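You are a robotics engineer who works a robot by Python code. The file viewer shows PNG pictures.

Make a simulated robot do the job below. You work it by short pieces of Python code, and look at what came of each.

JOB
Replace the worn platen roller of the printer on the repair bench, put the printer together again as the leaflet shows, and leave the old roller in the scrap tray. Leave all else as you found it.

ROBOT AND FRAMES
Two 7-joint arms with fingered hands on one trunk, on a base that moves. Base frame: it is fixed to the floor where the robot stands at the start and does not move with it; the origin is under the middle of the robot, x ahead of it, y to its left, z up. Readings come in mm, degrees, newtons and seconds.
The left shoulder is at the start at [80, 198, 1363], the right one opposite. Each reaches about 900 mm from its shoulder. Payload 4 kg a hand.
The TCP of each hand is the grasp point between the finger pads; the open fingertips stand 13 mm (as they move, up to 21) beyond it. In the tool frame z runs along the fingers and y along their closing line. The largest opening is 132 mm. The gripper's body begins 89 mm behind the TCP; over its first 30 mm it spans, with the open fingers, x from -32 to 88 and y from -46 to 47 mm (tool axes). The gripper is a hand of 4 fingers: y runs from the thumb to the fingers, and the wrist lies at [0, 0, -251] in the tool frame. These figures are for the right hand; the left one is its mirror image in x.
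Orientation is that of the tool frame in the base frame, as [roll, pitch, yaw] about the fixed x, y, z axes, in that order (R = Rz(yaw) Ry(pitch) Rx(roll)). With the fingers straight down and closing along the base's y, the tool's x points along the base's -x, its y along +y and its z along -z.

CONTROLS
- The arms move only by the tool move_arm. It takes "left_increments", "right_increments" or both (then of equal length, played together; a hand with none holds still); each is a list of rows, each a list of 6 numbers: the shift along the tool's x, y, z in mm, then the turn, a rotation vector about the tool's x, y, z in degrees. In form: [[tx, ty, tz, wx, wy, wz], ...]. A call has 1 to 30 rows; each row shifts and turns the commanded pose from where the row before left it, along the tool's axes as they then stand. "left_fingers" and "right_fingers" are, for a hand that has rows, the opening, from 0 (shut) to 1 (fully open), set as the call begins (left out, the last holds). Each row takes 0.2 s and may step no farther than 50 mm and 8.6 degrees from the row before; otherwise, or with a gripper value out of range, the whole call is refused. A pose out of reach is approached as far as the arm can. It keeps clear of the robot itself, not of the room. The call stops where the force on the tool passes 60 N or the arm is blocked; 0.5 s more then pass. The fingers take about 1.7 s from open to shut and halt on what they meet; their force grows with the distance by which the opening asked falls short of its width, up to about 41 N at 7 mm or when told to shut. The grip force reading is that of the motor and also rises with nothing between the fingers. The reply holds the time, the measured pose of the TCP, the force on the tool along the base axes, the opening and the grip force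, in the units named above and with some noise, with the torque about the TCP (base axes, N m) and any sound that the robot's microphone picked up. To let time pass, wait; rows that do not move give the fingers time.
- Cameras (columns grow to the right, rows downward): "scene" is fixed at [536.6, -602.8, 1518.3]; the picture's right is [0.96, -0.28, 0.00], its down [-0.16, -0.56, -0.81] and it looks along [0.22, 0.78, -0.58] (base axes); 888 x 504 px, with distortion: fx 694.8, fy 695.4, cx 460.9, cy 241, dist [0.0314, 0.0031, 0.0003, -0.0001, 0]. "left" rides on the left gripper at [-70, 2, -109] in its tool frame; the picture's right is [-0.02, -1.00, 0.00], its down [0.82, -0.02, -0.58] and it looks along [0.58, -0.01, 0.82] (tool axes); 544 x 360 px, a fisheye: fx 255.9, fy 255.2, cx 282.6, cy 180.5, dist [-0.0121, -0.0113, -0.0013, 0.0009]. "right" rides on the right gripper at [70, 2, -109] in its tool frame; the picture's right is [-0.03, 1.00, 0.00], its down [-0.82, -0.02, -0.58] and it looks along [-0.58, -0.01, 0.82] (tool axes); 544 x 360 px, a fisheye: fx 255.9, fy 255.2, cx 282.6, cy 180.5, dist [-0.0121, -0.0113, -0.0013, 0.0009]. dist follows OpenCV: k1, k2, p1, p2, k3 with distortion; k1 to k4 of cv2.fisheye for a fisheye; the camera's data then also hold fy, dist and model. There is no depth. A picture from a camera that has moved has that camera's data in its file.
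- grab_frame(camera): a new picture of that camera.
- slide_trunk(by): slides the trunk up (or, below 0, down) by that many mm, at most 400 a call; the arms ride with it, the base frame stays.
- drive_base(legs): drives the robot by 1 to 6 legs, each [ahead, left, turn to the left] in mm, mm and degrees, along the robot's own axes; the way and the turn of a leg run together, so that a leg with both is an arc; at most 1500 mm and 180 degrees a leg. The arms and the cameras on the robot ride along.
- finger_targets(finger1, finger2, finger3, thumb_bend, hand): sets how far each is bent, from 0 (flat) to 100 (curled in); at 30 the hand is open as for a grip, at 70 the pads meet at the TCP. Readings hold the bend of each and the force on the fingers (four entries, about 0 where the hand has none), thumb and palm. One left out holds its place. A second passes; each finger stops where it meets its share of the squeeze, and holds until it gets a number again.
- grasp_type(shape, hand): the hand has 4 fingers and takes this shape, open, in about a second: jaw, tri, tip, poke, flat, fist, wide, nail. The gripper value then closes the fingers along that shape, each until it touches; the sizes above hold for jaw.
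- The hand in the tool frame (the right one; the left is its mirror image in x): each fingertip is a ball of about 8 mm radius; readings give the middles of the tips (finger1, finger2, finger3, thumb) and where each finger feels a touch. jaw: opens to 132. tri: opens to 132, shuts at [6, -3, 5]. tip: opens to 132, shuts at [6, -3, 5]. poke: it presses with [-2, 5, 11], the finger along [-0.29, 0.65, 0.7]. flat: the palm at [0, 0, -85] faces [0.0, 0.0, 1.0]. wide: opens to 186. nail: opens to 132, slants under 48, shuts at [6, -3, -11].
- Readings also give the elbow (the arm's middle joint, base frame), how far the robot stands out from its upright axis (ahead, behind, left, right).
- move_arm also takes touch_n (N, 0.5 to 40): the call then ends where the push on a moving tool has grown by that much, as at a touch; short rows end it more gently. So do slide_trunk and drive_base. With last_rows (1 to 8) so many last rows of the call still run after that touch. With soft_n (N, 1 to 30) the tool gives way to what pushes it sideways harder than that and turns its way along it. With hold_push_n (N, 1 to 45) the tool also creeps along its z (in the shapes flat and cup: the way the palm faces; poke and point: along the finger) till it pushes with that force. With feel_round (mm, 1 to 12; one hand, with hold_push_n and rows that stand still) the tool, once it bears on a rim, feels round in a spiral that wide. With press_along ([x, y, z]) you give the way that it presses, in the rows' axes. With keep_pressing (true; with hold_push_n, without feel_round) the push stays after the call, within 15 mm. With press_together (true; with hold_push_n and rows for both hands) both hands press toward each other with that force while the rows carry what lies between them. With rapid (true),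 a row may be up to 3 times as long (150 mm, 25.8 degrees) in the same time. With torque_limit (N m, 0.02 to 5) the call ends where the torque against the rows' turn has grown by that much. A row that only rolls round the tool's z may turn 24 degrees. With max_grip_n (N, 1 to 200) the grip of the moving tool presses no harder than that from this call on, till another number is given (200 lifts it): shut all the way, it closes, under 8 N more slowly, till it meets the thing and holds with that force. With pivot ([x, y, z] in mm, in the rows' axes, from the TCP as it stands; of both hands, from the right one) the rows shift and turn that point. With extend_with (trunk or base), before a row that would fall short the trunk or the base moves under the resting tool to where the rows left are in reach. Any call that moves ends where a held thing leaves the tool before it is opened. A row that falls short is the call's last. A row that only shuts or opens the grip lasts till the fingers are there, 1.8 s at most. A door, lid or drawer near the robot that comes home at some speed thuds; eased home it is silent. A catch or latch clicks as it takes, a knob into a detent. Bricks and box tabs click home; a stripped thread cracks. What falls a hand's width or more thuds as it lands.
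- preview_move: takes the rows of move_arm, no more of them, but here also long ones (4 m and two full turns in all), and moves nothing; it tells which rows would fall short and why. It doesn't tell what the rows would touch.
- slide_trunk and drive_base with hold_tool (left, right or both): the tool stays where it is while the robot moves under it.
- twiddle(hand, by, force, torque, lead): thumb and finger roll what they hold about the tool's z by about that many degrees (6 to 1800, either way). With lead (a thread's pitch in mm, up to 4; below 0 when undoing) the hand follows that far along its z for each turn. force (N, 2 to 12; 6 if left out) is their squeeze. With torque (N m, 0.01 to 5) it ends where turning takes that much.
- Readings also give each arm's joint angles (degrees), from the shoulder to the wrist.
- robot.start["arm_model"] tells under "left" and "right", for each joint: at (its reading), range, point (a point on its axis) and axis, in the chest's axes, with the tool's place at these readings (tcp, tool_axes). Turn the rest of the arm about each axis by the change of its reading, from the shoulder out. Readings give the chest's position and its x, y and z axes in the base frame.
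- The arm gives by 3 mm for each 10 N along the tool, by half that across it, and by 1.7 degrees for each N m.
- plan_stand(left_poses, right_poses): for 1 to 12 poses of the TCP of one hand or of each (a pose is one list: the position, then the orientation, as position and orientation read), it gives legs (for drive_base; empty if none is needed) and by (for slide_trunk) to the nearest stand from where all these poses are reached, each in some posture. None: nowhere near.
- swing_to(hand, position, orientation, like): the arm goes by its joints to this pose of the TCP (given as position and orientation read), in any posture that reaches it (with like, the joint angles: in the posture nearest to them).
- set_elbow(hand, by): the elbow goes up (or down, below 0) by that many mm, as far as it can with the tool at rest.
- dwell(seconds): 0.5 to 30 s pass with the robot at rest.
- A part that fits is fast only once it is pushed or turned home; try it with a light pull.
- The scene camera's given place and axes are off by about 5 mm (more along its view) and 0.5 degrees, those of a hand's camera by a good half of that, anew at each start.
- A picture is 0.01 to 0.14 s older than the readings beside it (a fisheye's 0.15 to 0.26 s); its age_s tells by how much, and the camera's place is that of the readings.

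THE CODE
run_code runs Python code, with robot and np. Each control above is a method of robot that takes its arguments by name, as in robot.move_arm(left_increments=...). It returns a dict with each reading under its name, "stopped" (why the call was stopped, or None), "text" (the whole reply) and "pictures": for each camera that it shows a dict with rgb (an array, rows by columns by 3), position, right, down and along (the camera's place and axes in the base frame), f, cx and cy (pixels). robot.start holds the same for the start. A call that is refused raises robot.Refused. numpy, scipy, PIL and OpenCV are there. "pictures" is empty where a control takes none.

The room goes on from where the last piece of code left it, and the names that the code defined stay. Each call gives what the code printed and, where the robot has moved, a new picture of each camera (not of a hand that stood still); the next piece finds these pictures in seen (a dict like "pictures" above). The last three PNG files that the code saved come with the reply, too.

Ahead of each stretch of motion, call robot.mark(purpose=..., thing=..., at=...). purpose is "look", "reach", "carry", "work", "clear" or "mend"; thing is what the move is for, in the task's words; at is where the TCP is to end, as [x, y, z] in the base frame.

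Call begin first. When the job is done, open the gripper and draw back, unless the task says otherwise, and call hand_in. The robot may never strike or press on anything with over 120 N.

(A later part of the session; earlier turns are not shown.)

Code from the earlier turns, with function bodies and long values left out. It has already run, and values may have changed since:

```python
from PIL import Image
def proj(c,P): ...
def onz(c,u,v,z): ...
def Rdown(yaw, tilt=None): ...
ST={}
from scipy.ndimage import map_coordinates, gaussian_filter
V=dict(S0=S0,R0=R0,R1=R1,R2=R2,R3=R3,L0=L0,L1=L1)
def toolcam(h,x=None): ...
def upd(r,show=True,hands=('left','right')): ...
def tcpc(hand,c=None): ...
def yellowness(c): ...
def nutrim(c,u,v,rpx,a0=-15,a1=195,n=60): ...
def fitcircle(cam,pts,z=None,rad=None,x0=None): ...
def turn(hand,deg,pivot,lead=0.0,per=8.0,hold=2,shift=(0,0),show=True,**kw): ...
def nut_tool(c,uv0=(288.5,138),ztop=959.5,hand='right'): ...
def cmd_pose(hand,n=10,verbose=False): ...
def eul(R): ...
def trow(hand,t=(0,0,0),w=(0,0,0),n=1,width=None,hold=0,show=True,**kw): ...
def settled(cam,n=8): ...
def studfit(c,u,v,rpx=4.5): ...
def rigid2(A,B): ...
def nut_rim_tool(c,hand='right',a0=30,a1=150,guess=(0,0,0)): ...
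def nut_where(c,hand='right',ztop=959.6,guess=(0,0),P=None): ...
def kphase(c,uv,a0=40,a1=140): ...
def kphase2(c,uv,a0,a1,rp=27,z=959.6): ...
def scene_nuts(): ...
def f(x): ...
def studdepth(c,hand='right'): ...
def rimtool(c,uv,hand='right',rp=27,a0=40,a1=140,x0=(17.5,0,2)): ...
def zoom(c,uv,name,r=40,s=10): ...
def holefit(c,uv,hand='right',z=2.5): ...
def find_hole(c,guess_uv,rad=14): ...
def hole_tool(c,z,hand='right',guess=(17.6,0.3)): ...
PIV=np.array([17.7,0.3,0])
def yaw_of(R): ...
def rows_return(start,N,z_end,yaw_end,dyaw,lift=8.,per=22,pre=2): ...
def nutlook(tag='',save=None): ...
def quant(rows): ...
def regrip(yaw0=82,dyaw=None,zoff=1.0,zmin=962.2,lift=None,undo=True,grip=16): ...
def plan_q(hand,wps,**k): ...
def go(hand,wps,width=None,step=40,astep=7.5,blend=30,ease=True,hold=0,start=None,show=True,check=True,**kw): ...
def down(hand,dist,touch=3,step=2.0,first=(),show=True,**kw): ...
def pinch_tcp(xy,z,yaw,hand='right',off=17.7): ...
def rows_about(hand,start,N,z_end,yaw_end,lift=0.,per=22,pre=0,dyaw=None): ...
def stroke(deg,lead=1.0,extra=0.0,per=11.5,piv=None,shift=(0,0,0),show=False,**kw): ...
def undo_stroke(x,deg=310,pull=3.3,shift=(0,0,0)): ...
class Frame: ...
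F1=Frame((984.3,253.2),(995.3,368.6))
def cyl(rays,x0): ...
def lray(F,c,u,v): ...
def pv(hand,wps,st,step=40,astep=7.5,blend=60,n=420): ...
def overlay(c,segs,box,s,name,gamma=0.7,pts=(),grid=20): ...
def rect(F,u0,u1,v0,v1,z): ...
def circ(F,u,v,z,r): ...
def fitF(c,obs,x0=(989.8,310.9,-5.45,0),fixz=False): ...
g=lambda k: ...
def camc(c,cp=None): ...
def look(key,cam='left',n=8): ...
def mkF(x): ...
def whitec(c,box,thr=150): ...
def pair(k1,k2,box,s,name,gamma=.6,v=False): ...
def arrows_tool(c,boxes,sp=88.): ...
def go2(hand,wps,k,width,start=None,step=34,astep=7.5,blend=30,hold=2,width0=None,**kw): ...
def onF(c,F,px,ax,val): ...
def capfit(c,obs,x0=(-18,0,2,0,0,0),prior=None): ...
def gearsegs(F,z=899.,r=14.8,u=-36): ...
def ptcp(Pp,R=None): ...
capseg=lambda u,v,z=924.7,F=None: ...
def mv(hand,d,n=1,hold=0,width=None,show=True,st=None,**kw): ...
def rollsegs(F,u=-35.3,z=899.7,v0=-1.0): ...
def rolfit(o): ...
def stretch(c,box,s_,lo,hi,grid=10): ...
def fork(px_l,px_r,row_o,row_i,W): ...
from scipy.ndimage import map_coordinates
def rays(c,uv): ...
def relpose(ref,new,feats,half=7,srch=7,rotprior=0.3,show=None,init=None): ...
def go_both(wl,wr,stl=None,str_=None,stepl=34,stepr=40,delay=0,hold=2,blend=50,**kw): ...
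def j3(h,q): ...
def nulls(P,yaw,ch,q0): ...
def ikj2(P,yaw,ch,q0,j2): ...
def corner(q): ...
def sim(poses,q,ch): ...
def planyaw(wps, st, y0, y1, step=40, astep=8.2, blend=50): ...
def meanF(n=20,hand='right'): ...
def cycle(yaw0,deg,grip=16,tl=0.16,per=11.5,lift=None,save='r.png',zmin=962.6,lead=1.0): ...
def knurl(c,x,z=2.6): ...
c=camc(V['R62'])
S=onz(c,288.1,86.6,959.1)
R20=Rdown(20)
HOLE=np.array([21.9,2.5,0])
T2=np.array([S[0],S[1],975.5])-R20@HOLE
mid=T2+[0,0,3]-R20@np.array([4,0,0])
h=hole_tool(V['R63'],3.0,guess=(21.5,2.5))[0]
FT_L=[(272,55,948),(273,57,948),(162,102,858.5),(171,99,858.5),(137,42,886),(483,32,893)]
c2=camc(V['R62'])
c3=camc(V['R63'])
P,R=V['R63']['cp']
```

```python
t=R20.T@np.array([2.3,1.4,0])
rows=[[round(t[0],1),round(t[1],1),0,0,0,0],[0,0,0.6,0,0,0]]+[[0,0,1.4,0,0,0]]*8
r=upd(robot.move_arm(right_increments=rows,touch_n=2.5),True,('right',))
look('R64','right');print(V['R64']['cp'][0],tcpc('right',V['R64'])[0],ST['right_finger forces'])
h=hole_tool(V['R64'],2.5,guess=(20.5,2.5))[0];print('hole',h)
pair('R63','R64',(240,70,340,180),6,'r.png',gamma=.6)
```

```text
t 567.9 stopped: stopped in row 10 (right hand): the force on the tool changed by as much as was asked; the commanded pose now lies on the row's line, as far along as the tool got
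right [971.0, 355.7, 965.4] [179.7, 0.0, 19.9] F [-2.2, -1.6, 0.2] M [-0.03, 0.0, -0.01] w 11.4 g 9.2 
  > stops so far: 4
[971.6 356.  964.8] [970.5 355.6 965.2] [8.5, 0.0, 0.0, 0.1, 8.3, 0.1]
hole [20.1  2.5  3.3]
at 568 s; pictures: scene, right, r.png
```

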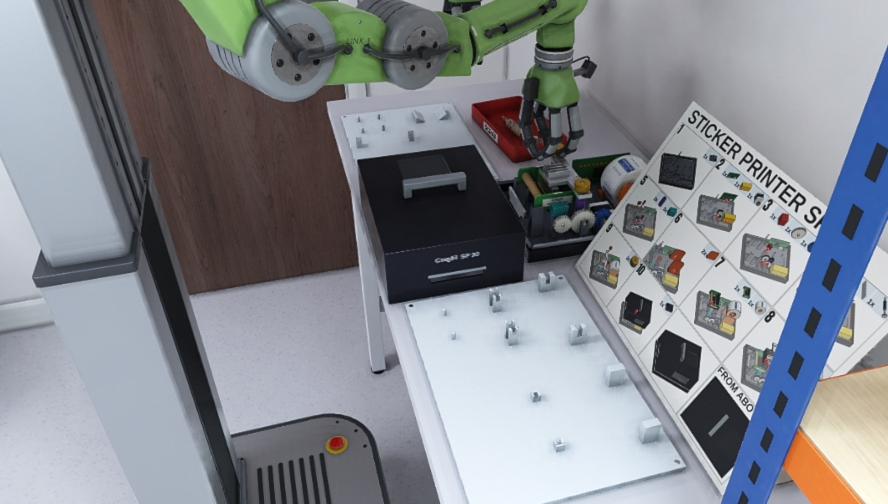

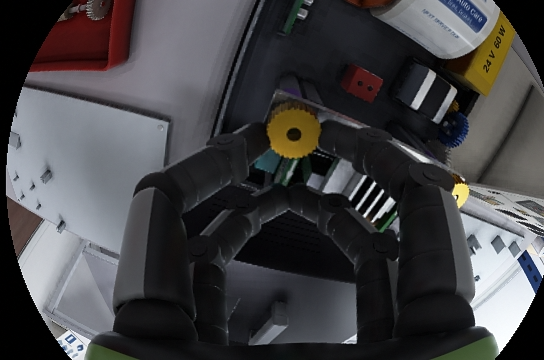

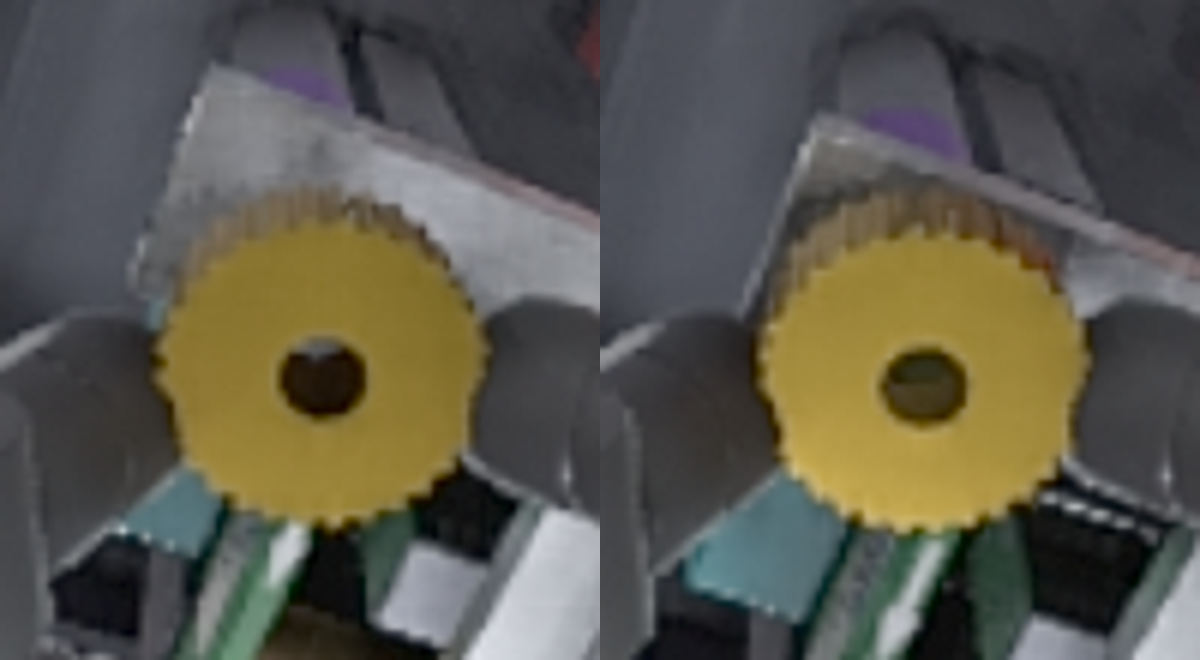

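```python
c49=camc(V['R49']);S49=onz(c49,285.8,85.4,959.1)
fins=np.array([F1.R.T@(onz(c49,u,v,955.3)-S49)+[0,-115.9,0] for u,v in ((143,80),(168,25),(176,100),(206,44))]);print('fins rel. left stud (u,v)',fins[:,:2].round(1).tolist())
for off in (17.7,20.3):
    best=[]
    for yaw in range(85,381,2):
        R=Rdown(yaw+2)
        for t in ((-18,5),(-18,-5),(-18,12),(-18,-12)):
            p=R@np.array([t[0]-off,t[1]-2.5*(off>18),0]);du=max(fins[:2,0].min()-p[0],0,p[0]-fins[:2,0].max());dv=max(p[1]-fins[:2,1].max(),0)
            best.append((round(np.hypot(du,dv),1),yaw,t))
    print(off,sorted(best)[:4],[b for b in sorted(best) if abs(b[2][1])==5][:2])
```

```text
fins rel. left stud (u,v) [[-41.7, -45.2], [-6.3, -43.9], [-41.8, -69.7], [-5.2, -68.8]]
17.7 [(np.float64(6.7), 99, (-18, -12)), (np.float64(6.8), 97, (-18, -12)), (np.float64(7.0), 95, (-18, -12)), (np.float64(7.0), 101, (-18, -12))] [(np.float64(8.3), 87, (-18, -5)), (np.float64(8.4), 89, (-18, -5))]
20.3 [(np.float64(3.4), 101, (-18, -12)), (np.float64(3.6), 99, (-18, -12)), (np.float64(3.8), 97, (-18, -12)), (np.float64(3.9), 103, (-18, -12))] [(np.float64(5.3), 91, (-18, -5)), (np.float64(5.5), 89, (-18, -5))]
at 568 s; pictures: none, as the robot has not moved
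```

```python
robot.mark(purpose='work',thing='screw the second thumb nut on',at=pinch_tcp(S[:2],963.5,130).round(1).tolist())
NUT=dict(xy=np.array([990.8,360.0]),top=963.5,turned=0.,base=959.6)
r=stroke(250,lead=1.0,extra=0.0,piv=[20.1,2.5,0],shift=(-0.3,-0.2,-0.6),show=True,torque_limit=0.16,per=10.5)
print(ST['right_joint angles'])
NUT['turned']=250;NUT['top']=963.5-250/360
c,x,PC=nutlook(' after stroke 1',save='r.png')
```

```text
t 573.8 stopped: None
right [1005.2, 342.0, 963.7] [-180.0, 0.1, 129.8] F [3.4, -2.0, -1.1] M [-0.04, -0.02, 0.03] w 11.5 g 16.4 [2.85, -2.7, -1.15]
  > stops so far: 4
[-24.8, 40.2, 8.4, 49.5, 138.2, 121.2, 123.3]
 after stroke 1 hole [21.99, 2.31, 3.18] z 0.6 rim [18.4, 2.6, 7.0] depth -2.42 | cmdN [989.8, 361.5, 963.4] measN [991.8, 360.6, 962.9] F [2.8, -2.7, -1.2] Mz 0.068 ff [14.0, 0.0, 0.0, 0.1, 14.0, 0.0]
at 574 s; pictures: scene, right, r.png
```

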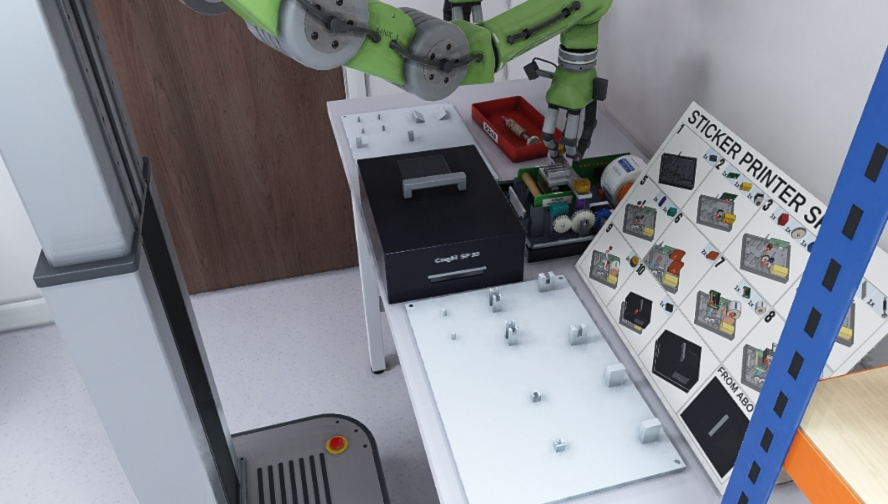

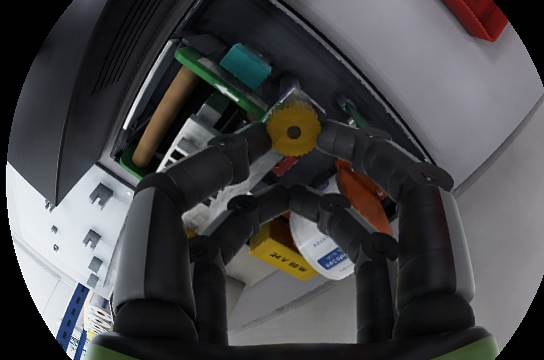

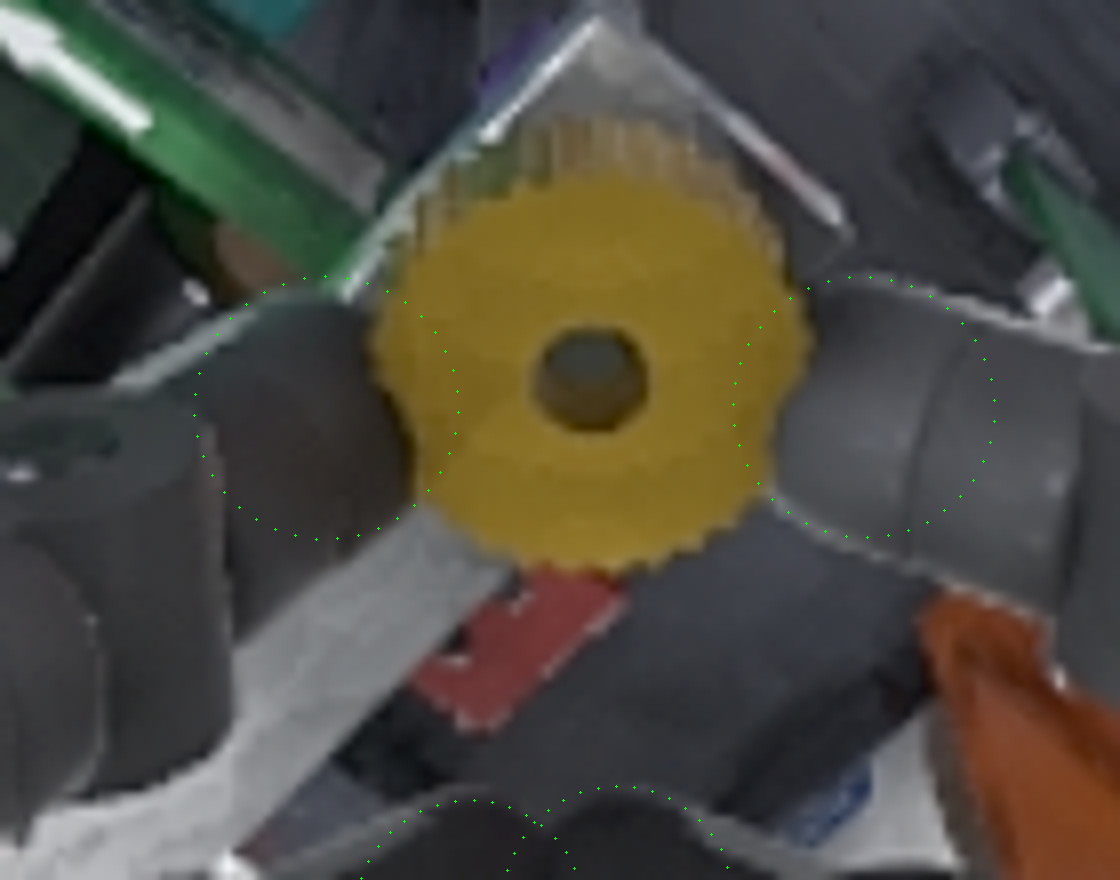

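```python
def regrip2(yaw0,grip=14,zmin=962.6,tol=1.2,lift=None):
    PC=cmd_pose('right',8);z=max(zmin,NUT['top']+1.0);dyaw=(yaw0-yaw_of(PC[1]))%360
    if lift is None: lift=973-z
    rows=quant(rows_about('right',PC,NUT['xy'],z,yaw0,lift=lift,per=17,pre=3,dyaw=dyaw))
    r=upd(robot.move_arm(right_increments=rows+[[0]*6]*2,right_fingers=35/132,pivot=PIV.tolist(),rapid=True),False)
    assert not r['stopped'],r['stopped']
    c,x,PC=nutlook(' open')
    d=np.array([x[0]-17.9,x[1]-0.5,0]);assert np.linalg.norm(d)<4 and abs(x[2]-3.25)<.35,d
    if abs(d[0])>tol:
        r=trow('right',(d*0.7).round(1),hold=2,show=False);c,x,PC=nutlook(' centred');assert abs(x[0]-17.9)<tol+0.3,x
    r=trow('right',(0,0,0),width=0,hold=6,max_grip_n=grip,show=False);assert not r['stopped'],r['stopped']
    c,x,PC=nutlook(' grip');assert abs(x[0]-17.9)<2.0,x
    return c,x,PC
def cycle(yaw0,deg,grip=14,tl=0.14,per=11.5,save='r.png',zmin=962.6,lead=1.0,tol=1.2):
    c,x,PC=regrip2(yaw0,grip,zmin,tol)
    y0=yaw_of(PC[1])
    r=stroke(deg,lead=lead,piv=[x[0],x[1],0],show=True,torque_limit=tl,per=per)
    y1=yaw_of(cmd_pose('right',6)[1]);d=(y0-y1)%360
    NUT['turned']+=d;NUT['top']=max(NUT['base'],NUT['top']-d/360)
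    print('turned',round(d),'total',round(NUT['turned']),'top',round(NUT['top'],2))
    c,x,PC=nutlook(' after stroke',save=save)
    return r,c
NUT['xy']=np.array([991.0,360.2])
robot.mark(purpose='work',thing='screw the second thumb nut on',at=pinch_tcp(NUT['xy'],962.5,95).round(1).tolist())
r,c=cycle(20,285)
```

```text
open hole [18.18, 0.28, 3.29] z 1.8 rim [17.6, 0.3, 2.6] depth -1.34 | cmdN [991.4, 360.5, 963.8] measN [991.9, 359.8, 964.9] F [0.1, 0.8, 1.1] Mz -0.005 ff [0.1, 1.4, 0.1, 0.0, 0.0, 0.0]
 grip hole [18.61, -0.01, 3.28] z 0.8 rim [17.9, -0.0, 1.8] depth -0.79 | cmdN [991.7, 360.9, 963.9] measN [990.5, 361.0, 962.6] F [-0.0, 0.4, 0.2] Mz 0.035 ff [12.9, 0.0, 0.0, 0.0, 13.3, 0.0]
t 588.0 stopped: None
right [993.7, 342.5, 962.0] [-179.6, -0.1, 95.0] F [-1.4, -2.6, 0.2] M [-0.05, 0.03, 0.05] w 11.5 g 13.8 [-1.52, -2.29, 0.0]
  > stops so far: 4
turned 285 total 535 top 962.01
 after stroke hole [18.16, 0.36, 3.24] z 0.5 rim [15.4, 0.4, 5.1] depth -1.97 | cmdN [992.0, 360.4, 963.0] measN [992.4, 360.4, 961.4] F [-1.5, -2.3, 0.0] Mz 0.021 ff [12.6, 0.1, 0.0, 0.0, 15.0, 0.1]
at 588 s; pictures: scene, right, r.png
```

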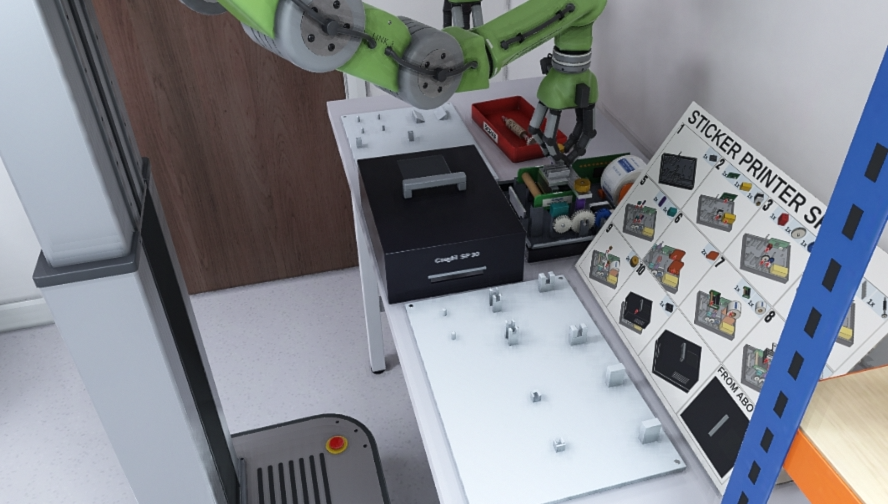

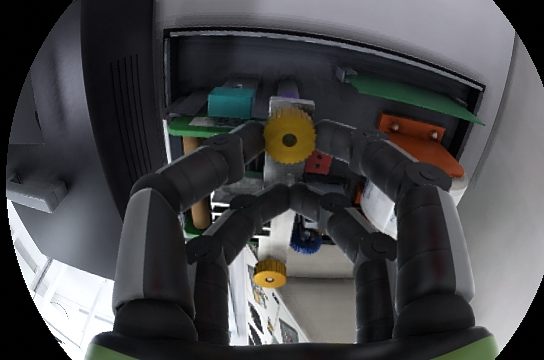

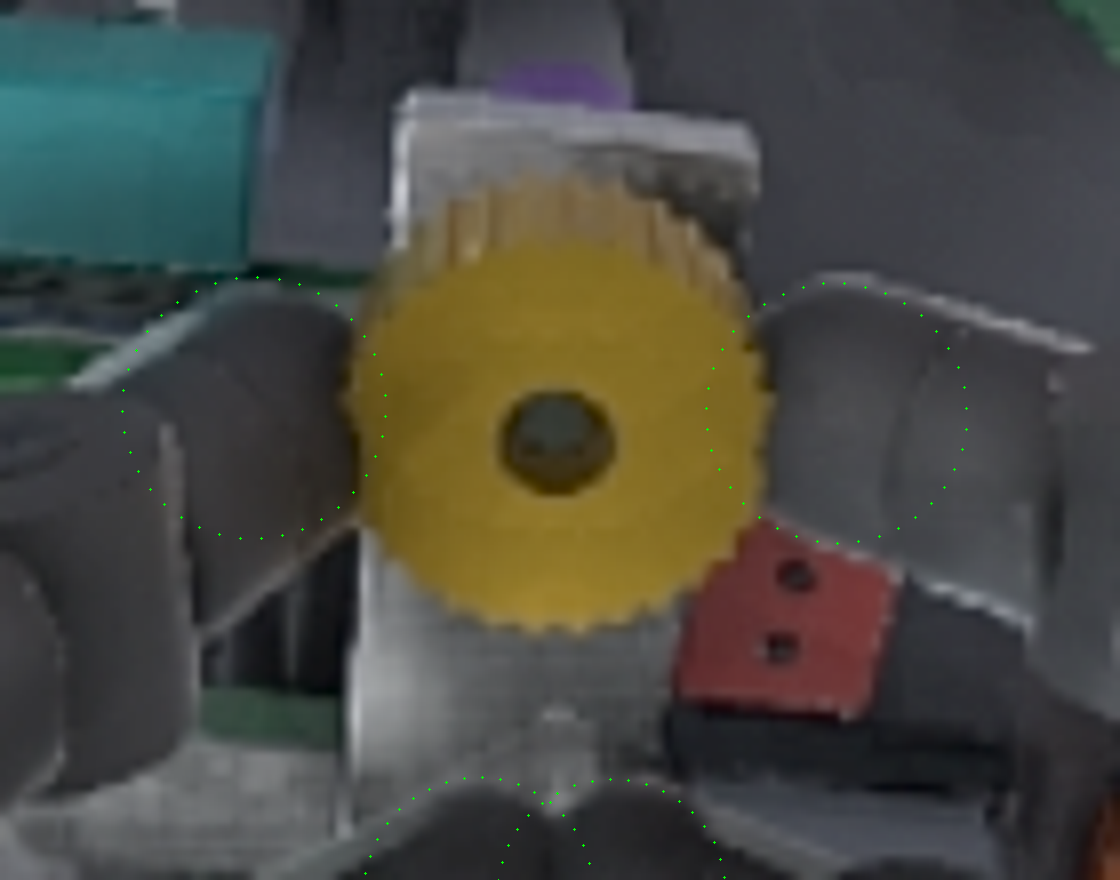

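```python
NUT['xy']=np.array([991.5,360.3])
r,c=cycle(12,277)
```

```text
open hole [16.37, 0.1, 3.34] z 1.1 rim [16.7, 0.2, 0.3] depth 3.46 | cmdN [990.1, 360.4, 963.1] measN [990.0, 360.3, 962.6] F [0.5, -0.1, 0.1] Mz 0.021 ff [0.1, 0.1, 0.0, 0.0, 0.1, 0.0]
 centred hole [18.29, 0.21, 3.32] z 0.0 rim [17.6, 0.3, 1.1] depth 2.99 | cmdN [990.9, 360.7, 963.1] measN [991.3, 361.2, 960.5] F [-0.1, 0.1, 0.3] Mz 0.006 ff [0.0, 0.0, 0.0, 0.0, 0.0, 0.0]
 grip hole [18.13, 0.83, 3.33] z 0.0 rim [19.7, 0.8, -2.5] depth 2.99 | cmdN [990.9, 360.0, 963.0] measN [991.0, 360.8, 960.5] F [0.1, 0.8, 0.0] Mz -0.013 ff [12.3, 0.0, 0.0, 0.1, 14.0, 0.1]
t 602.9 stopped: None
right [992.1, 342.3, 961.4] [179.8, 0.2, 94.8] F [1.5, 0.0, -0.3] M [-0.02, -0.04, -0.05] w 11.3 g 13.9 [1.9, -0.71, -0.02]
  > stops so far: 4
turned 277 total 812 top 961.24
 after stroke hole [17.81, 2.06, 3.24] z 0.8 rim [16.9, 2.1, 2.4] depth 2.15 | cmdN [992.1, 359.8, 962.2] measN [991.4, 359.1, 961.2] F [1.9, -0.7, -0.0] Mz -0.023 ff [14.0, 0.1, 0.0, 0.0, 12.1, 0.0]
at 603 s; pictures: scene, r.png
```

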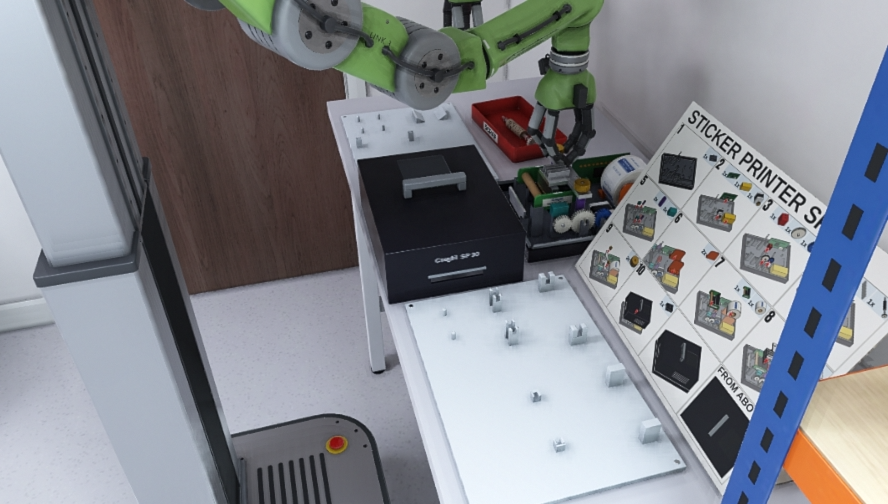

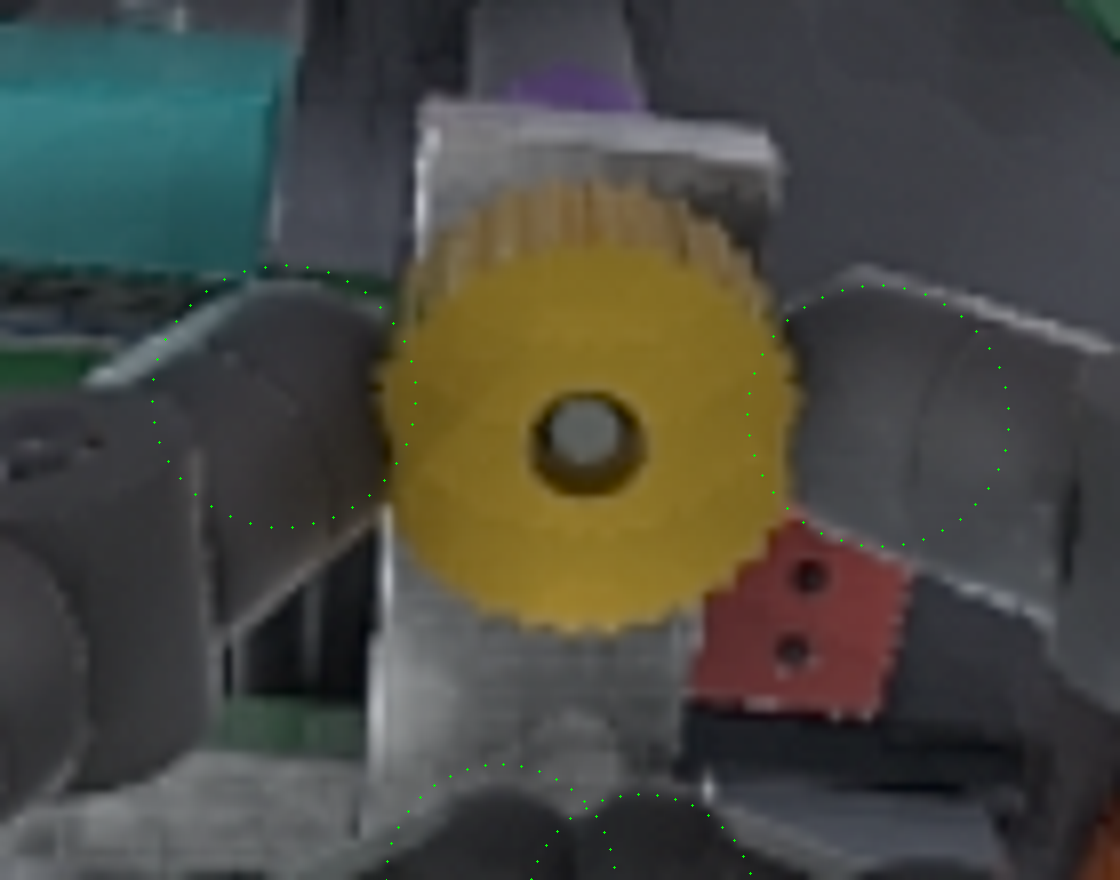

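```python
NUT['xy']=np.array([991.3,360.3])
r,c=cycle(12,277,tol=1.5)
```

```text
open hole [16.93, 0.42, 3.33] z 1.4 rim [16.3, 0.4, 2.2] depth 2.29 | cmdN [990.6, 360.1, 962.6] measN [991.1, 360.9, 962.2] F [0.3, -0.2, -0.1] Mz -0.001 ff [0.0, 0.1, 0.1, 0.1, 0.0, 0.0]
 grip hole [16.63, 0.1, 3.3] z 1.3 rim [16.8, 0.2, 0.8] depth 2.2 | cmdN [990.3, 360.4, 962.7] measN [990.7, 361.1, 961.8] F [-0.0, 0.2, -0.1] Mz -0.039 ff [11.6, 0.0, 0.1, 0.0, 11.7, 0.0]
t 617.3 stopped: None
right [992.5, 344.9, 962.5] [179.8, 0.1, 94.9] F [2.9, -0.1, 0.3] M [-0.04, -0.05, -0.02] w 12.6 g 13.7 [2.71, 0.23, 0.29]
  > stops so far: 4
turned 277 total 1089 top 960.47
 after stroke hole [16.19, 0.88, 3.24] z 1.3 rim [15.1, 0.9, 3.1] depth 1.32 | cmdN [990.9, 360.0, 961.9] measN [990.8, 358.6, 961.1] F [2.7, 0.2, 0.3] Mz 0.027 ff [13.7, 0.0, 0.0, 0.2, 11.1, 0.0]
at 617 s; pictures: scene, r.png
```

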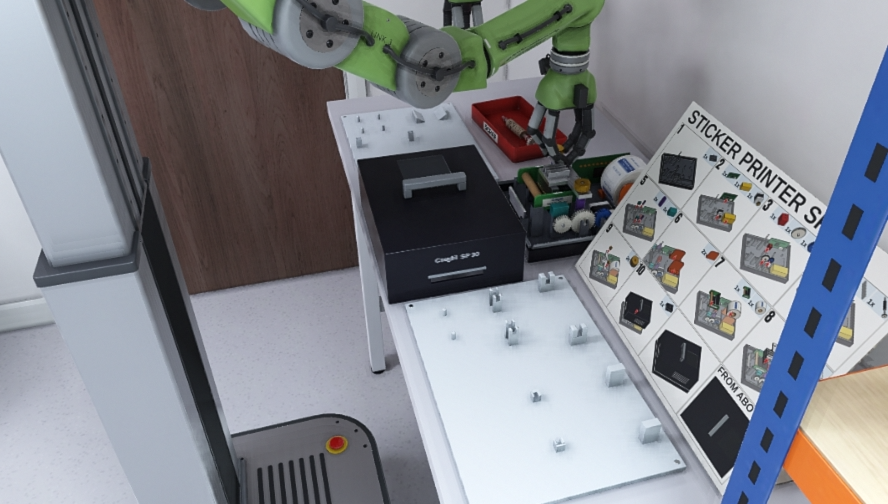

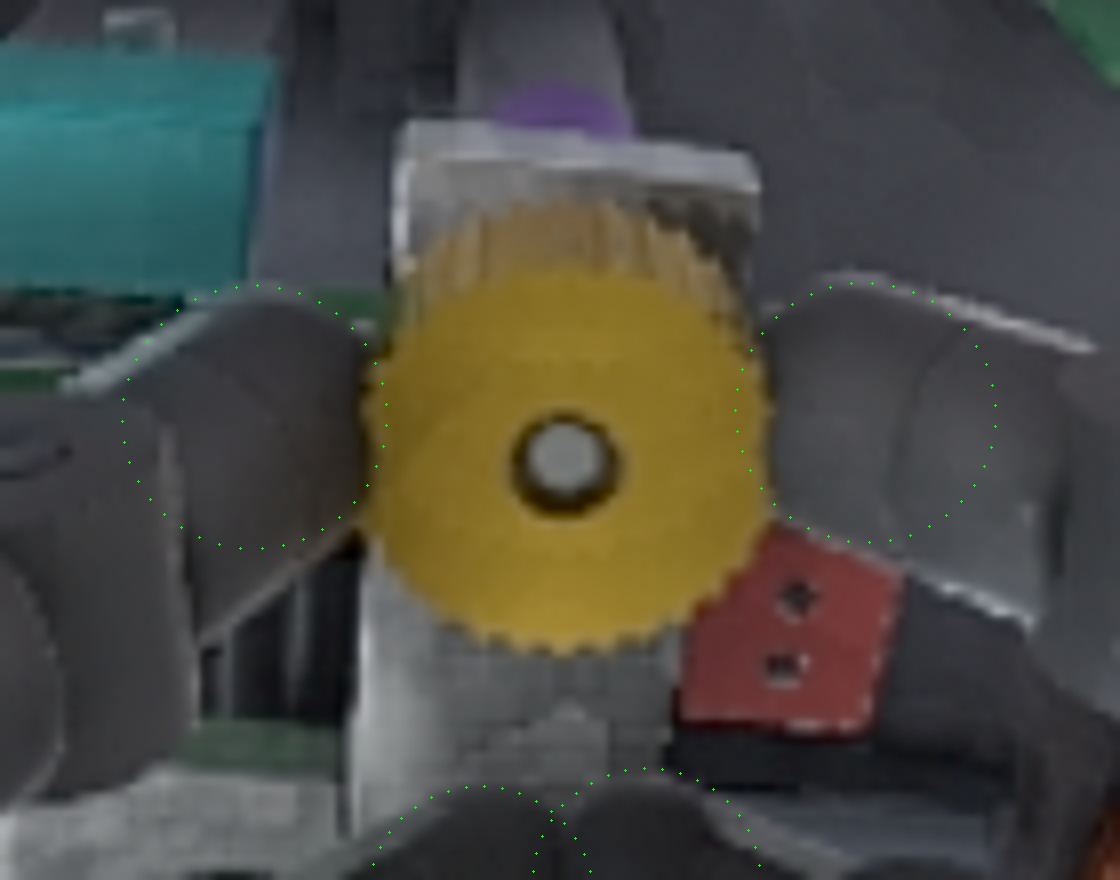

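```python
NUT['xy']=np.array([990.2,360.4])
r,c=cycle(12,277,tol=1.0,tl=0.13,lead=0.8,zmin=962.6)
```

```text
open hole [18.38, 0.83, 3.29] z 2.2 rim [18.0, 0.9, 2.7] depth 1.31 | cmdN [991.0, 360.1, 962.4] measN [990.9, 360.0, 962.3] F [-0.1, -0.1, 0.0] Mz -0.026 ff [0.0, 0.0, 0.1, 0.0, 0.0, 0.0]
 grip hole [18.7, 0.91, 3.29] z 1.7 rim [17.6, 1.0, 3.5] depth 1.28 | cmdN [991.2, 360.0, 962.6] measN [990.8, 360.8, 961.3] F [-0.2, 0.6, 0.0] Mz -0.066 ff [11.5, 0.0, 0.1, 0.0, 13.2, 0.1]
t 631.9 stopped: None
right [992.7, 340.5, 962.2] [-179.9, 0.1, 95.0] F [1.0, 1.6, -0.2] M [-0.01, -0.01, 0.08] w 11.3 g 13.5 [0.19, 0.89, -0.05]
  > stops so far: 4
turned 277 total 1366 top 959.71
 after stroke hole [18.35, 1.09, 3.16] z 2.1 rim [16.5, 1.1, 5.4] depth 0.74 | cmdN [991.5, 359.7, 961.9] measN [992.4, 359.5, 961.1] F [0.2, 0.9, -0.0] Mz 0.099 ff [12.7, 0.0, 0.0, 0.0, 12.4, 0.0]
at 632 s; pictures: scene, r.png
```

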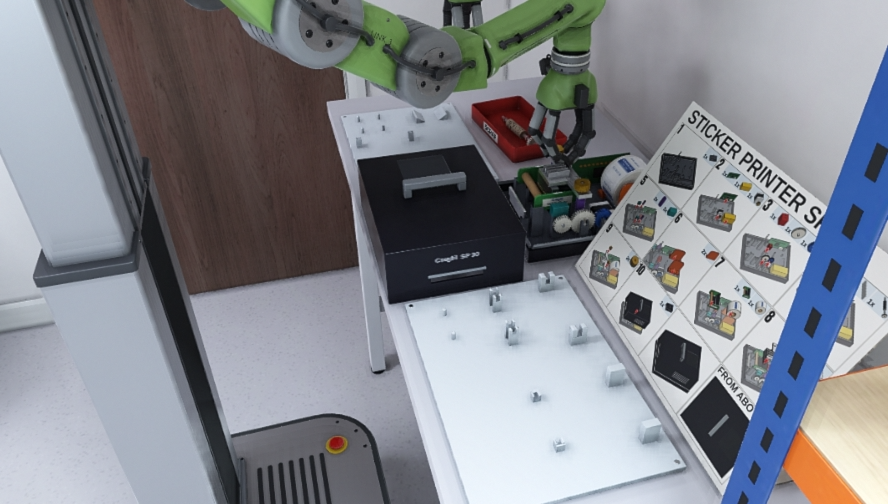

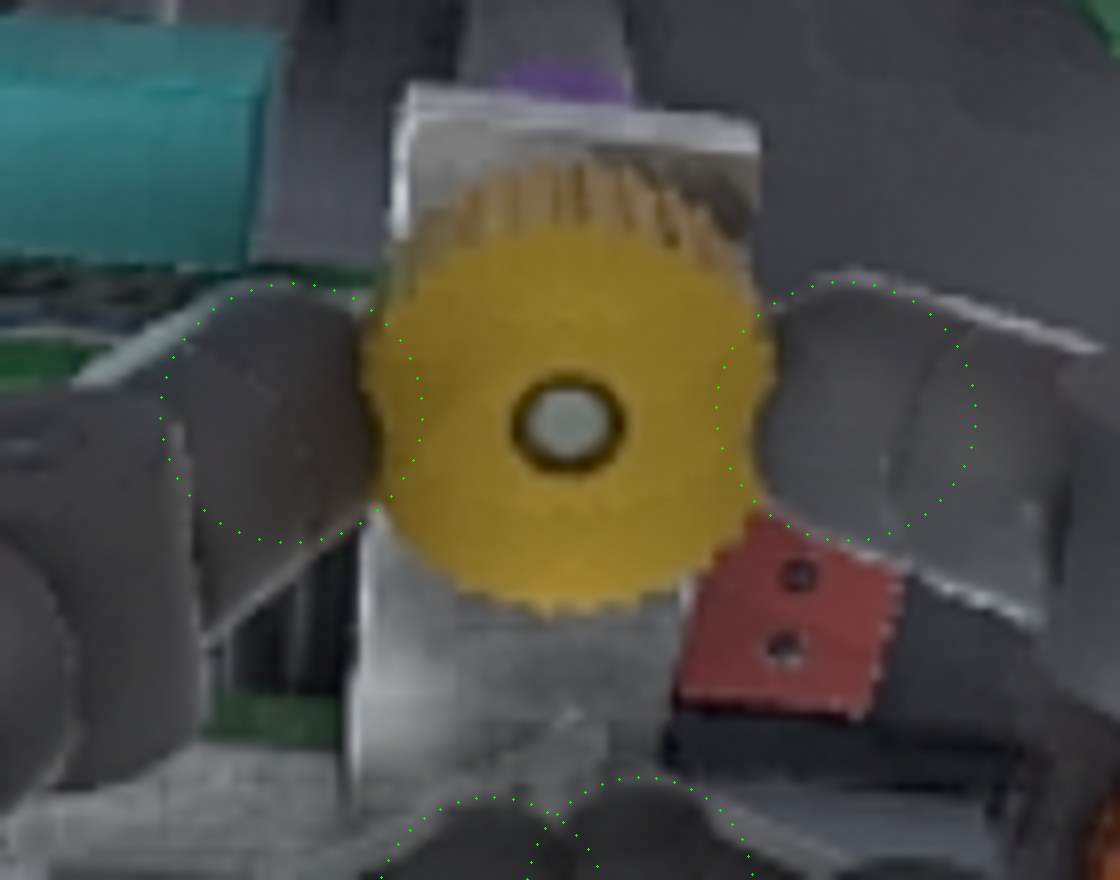

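```python
NUT['xy']=np.array([991.1,360.2]);NUT['top']=959.7
robot.mark(purpose='work',thing='tighten the second thumb nut',at=pinch_tcp(NUT['xy'],962.2,200).round(1).tolist())
c,x,PC=regrip2(315,grip=20,zmin=962.3,tol=0.7);print(knurl(c,x))
r=turn('right',56,[x[0],x[1],0],lead=0.5,per=7,hold=2,show=True,torque_limit=0.15)
c,x,PC=nutlook(' turned',save='r.png');print(knurl(c,x),yaw_of(PC[1]))
```

```text
open hole [17.69, 1.44, 3.07] z 2.7 rim [17.6, 1.4, 3.0] depth 0.67 | cmdN [990.2, 359.3, 962.4] measN [990.1, 360.0, 961.9] F [0.3, 0.4, 0.1] Mz -0.002 ff [0.0, 0.0, 0.1, 0.1, 0.0, 0.0]
 grip hole [17.7, 1.45, 3.09] z 2.8 rim [16.9, 1.5, 4.3] depth 0.9 | cmdN [990.3, 359.4, 962.3] measN [990.5, 360.0, 962.3] F [0.0, 0.1, 0.2] Mz -0.082 ff [17.8, 0.1, 0.0, 0.1, 18.2, 0.1]
(30, 3.25, 157)
t 642.5 stopped: stopped in row 10 (right hand): the torque grew by the amount asked; the commanded pose is now the measured one
right [995.3, 376.1, 961.7] [180.0, -0.3, -99.4] F [1.5, 1.3, -0.1] M [0.0, 0.01, 0.13] w 11.6 g 19.9 
  > stops so far: 4
 turned hole [17.18, 1.12, 3.06] z 2.3 rim [14.0, 1.2, 7.7] depth 0.42 | cmdN [990.9, 360.3, 962.3] measN [991.9, 360.5, 961.3] F [1.5, 1.3, -0.1] Mz 0.11 ff [18.2, 0.0, 0.0, 0.0, 19.7, 0.0]
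(31, -0.3, 130) -99.54060410516222
at 642 s; pictures: scene, right, r.png
```

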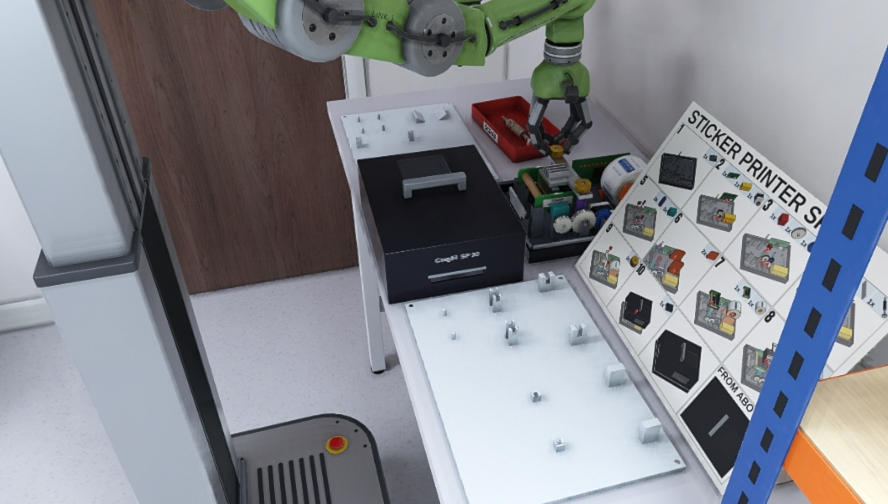

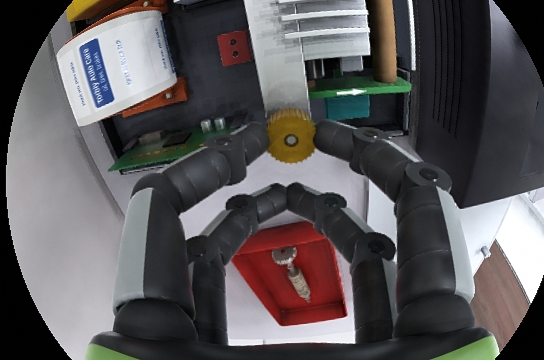

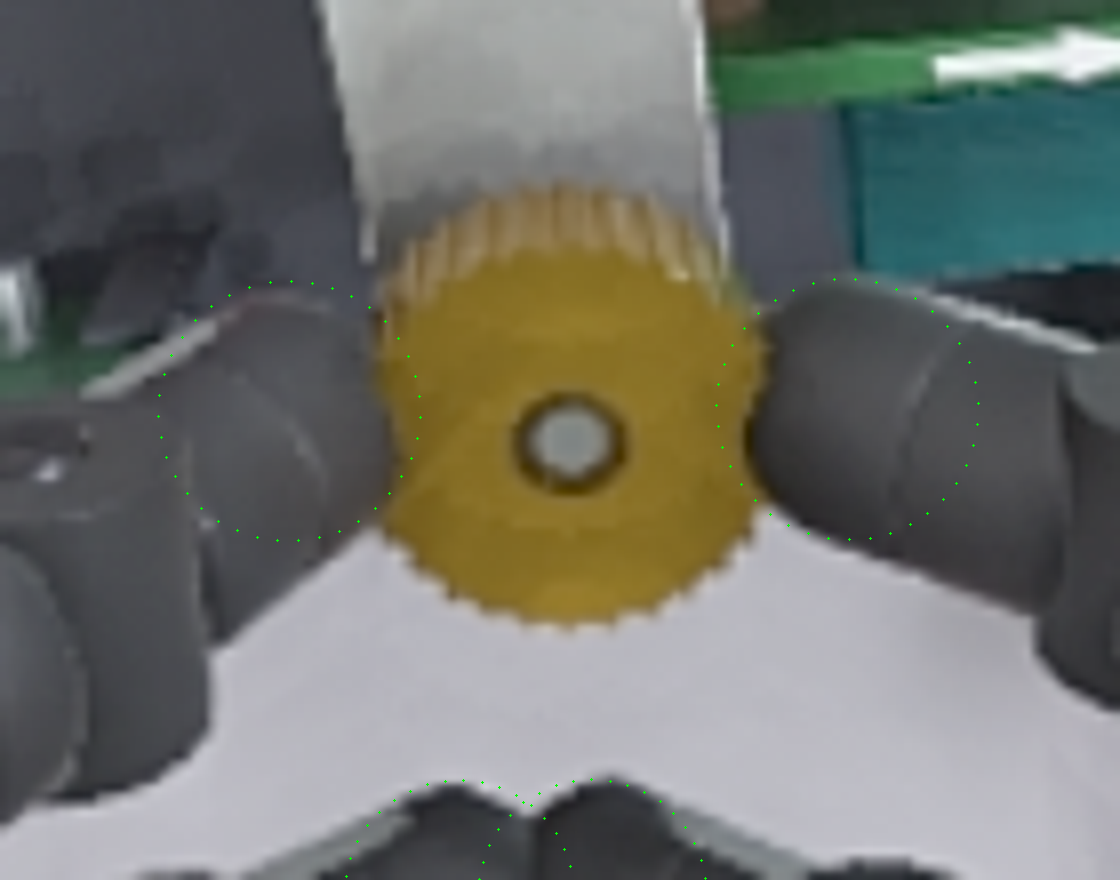

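```python
def knurl30(c,x,z=2.4):
    tc=toolcam('right');g=gaussian_filter(yellowness(c),0.4);a=np.radians(np.arange(130,230,0.5))
    P=np.stack([x[0]+12.0*np.cos(a),x[1]+12.0*np.sin(a),0*a+z],1);uv=proj(tc,P);p=map_coordinates(g,[uv[:,1],uv[:,0]],order=1)
    p=(p-gaussian_filter(p,20))*np.hanning(len(p));s=np.sum(p*np.exp(-1j*30*(a-np.pi)));return round(float(np.degrees(np.angle(s))/30),2),round(abs(s))
print(knurl30(c,x))
r=turn('right',16,[x[0],x[1],0],per=3.2,hold=2,show=True,torque_limit=0.12,max_grip_n=22)
c,x,PC=nutlook(' turned',save='r.png');print(knurl30(c,x),yaw_of(PC[1]),yaw_of(tcpc('right',c)[1]))
```

```text
(-0.37, 135)
t 645.0 stopped: None
right [1000.8, 375.6, 961.9] [-179.9, -0.3, -115.0] F [1.6, 0.3, 0.2] M [0.03, 0.01, 0.11] w 11.5 g 22.3 [1.79, 0.68, 0.05]
  > stops so far: 4
 turned hole [17.18, 1.11, 3.07] z 2.2 rim [16.5, 1.1, 3.6] depth 0.37 | cmdN [990.8, 360.3, 962.3] measN [992.4, 361.6, 961.1] F [1.8, 0.7, 0.0] Mz 0.088 ff [19.9, 0.1, 0.1, 0.1, 21.3, 0.0]
(2.09, 200) -115.52820346437117 -115.10726535211103
at 645 s; pictures: scene, right, r.png
```

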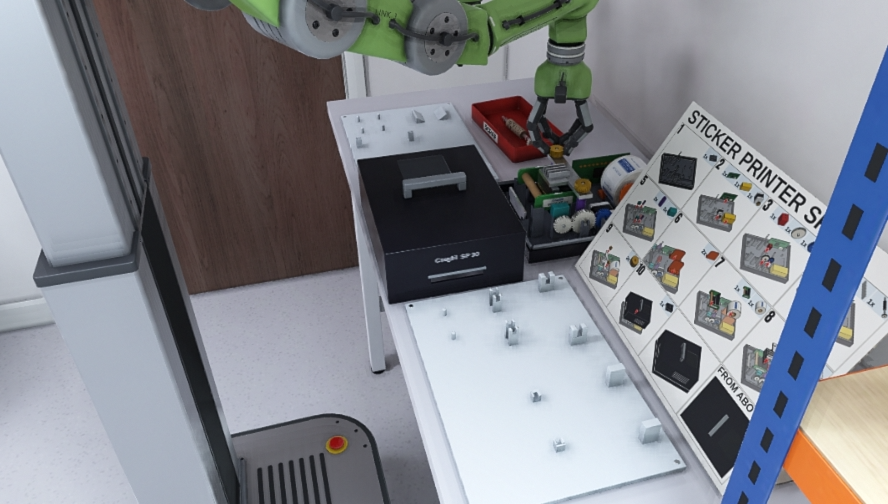

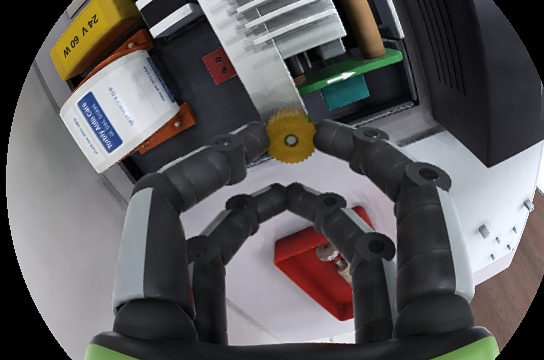

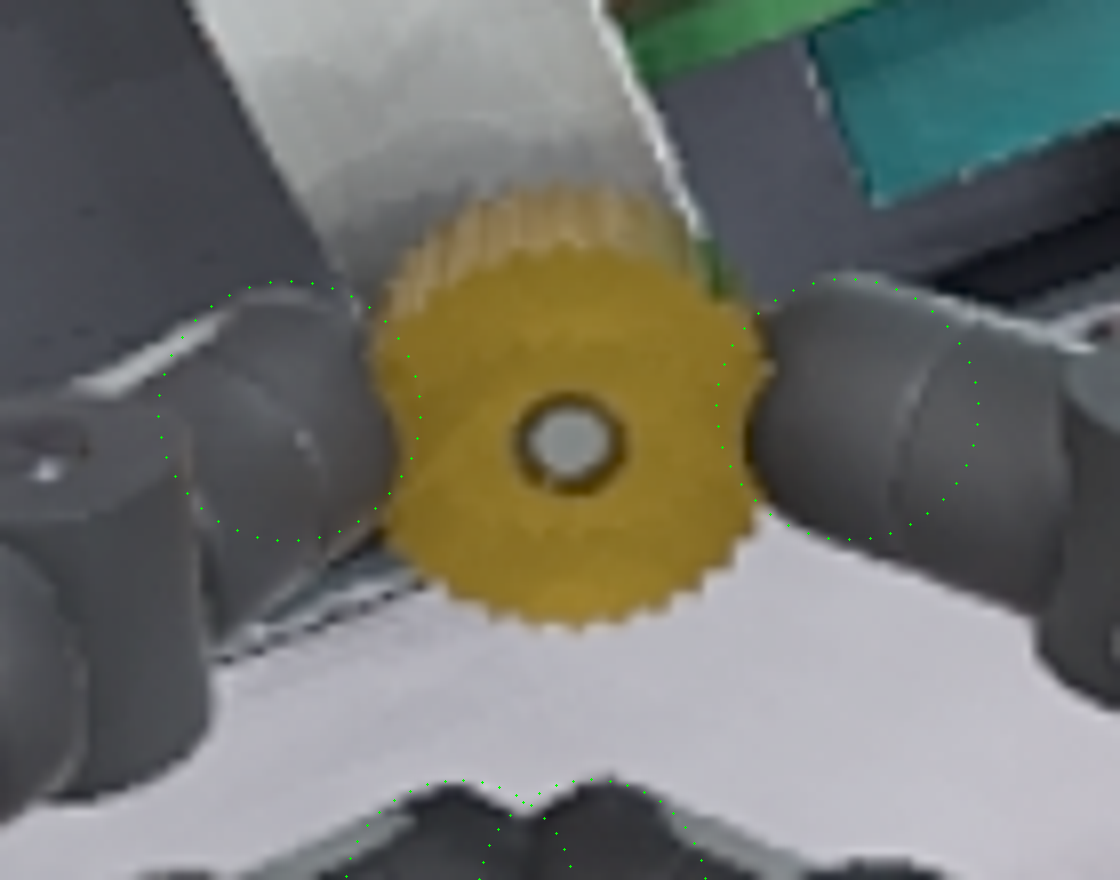

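```python
r=turn('right',21,[x[0],x[1],0],per=4.2,hold=2,show=True,torque_limit=0.12)
c,x,PC=nutlook(' turned');print(knurl30(c,x),yaw_of(PC[1]),yaw_of(tcpc('right',c)[1]))
```

```text
t 647.1 stopped: None
right [1004.5, 370.3, 961.4] [-179.7, -0.1, -136.2] F [0.7, 1.5, -0.6] M [0.01, 0.0, 0.21] w 11.5 g 21.7 [0.79, 0.47, 0.09]
  > stops so far: 4
 turned hole [16.6, 1.31, 3.09] z 2.4 rim [13.7, 1.4, 7.4] depth 0.64 | cmdN [991.2, 360.8, 962.3] measN [991.2, 359.2, 961.5] F [0.8, 0.5, 0.1] Mz 0.222 ff [21.2, 0.1, 0.0, 0.1, 21.0, 0.1]
(5.63, 188) -136.5856334711311 -136.29471811527176
at 647 s; pictures: scene, right
```

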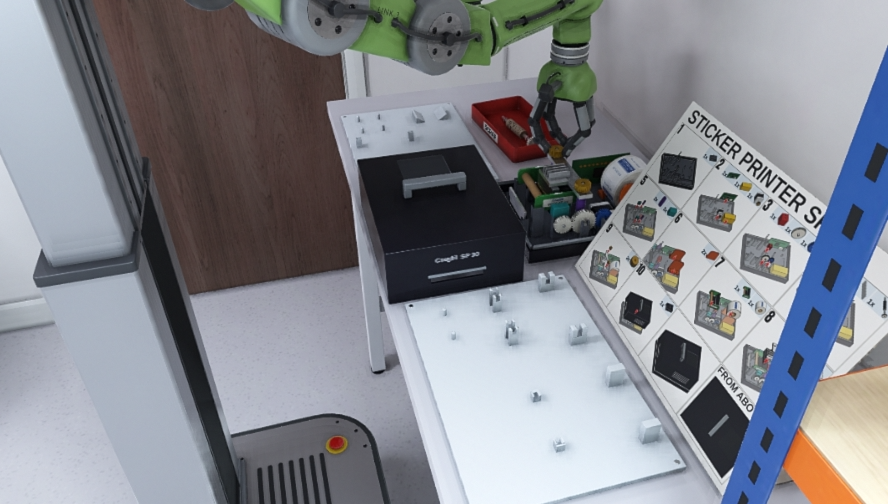

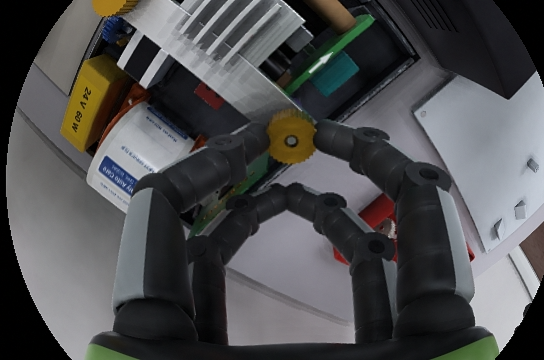

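```python
r=turn('right',5,[x[0],x[1],0],per=2.5,hold=2,shift=(-0.3,0),show=True,torque_limit=0.1)
c,x,PC=nutlook(' turned',save='r.png');print(knurl30(c,x),yaw_of(PC[1]),yaw_of(tcpc('right',c)[1]))
V['R65']=c;c['cp']=PC
```

```text
t 648.4 stopped: None
right [1006.5, 370.0, 962.3] [-179.6, -0.2, -141.1] F [0.6, -1.2, -1.2] M [0.05, -0.03, 0.26] w 11.5 g 21.6 [0.79, -2.04, -0.16]
  > stops so far: 4
 turned hole [17.16, 1.1, 3.11] z 2.2 rim [13.2, 1.1, 8.7] depth 0.24 | cmdN [991.1, 360.4, 962.3] measN [992.0, 359.5, 961.1] F [0.8, -2.0, -0.2] Mz 0.237 ff [20.3, 0.1, 0.1, 0.0, 22.5, 0.0]
(5.93, 193) -141.53485397929364 -141.04313800342555
at 648 s; pictures: scene, right, r.png
```

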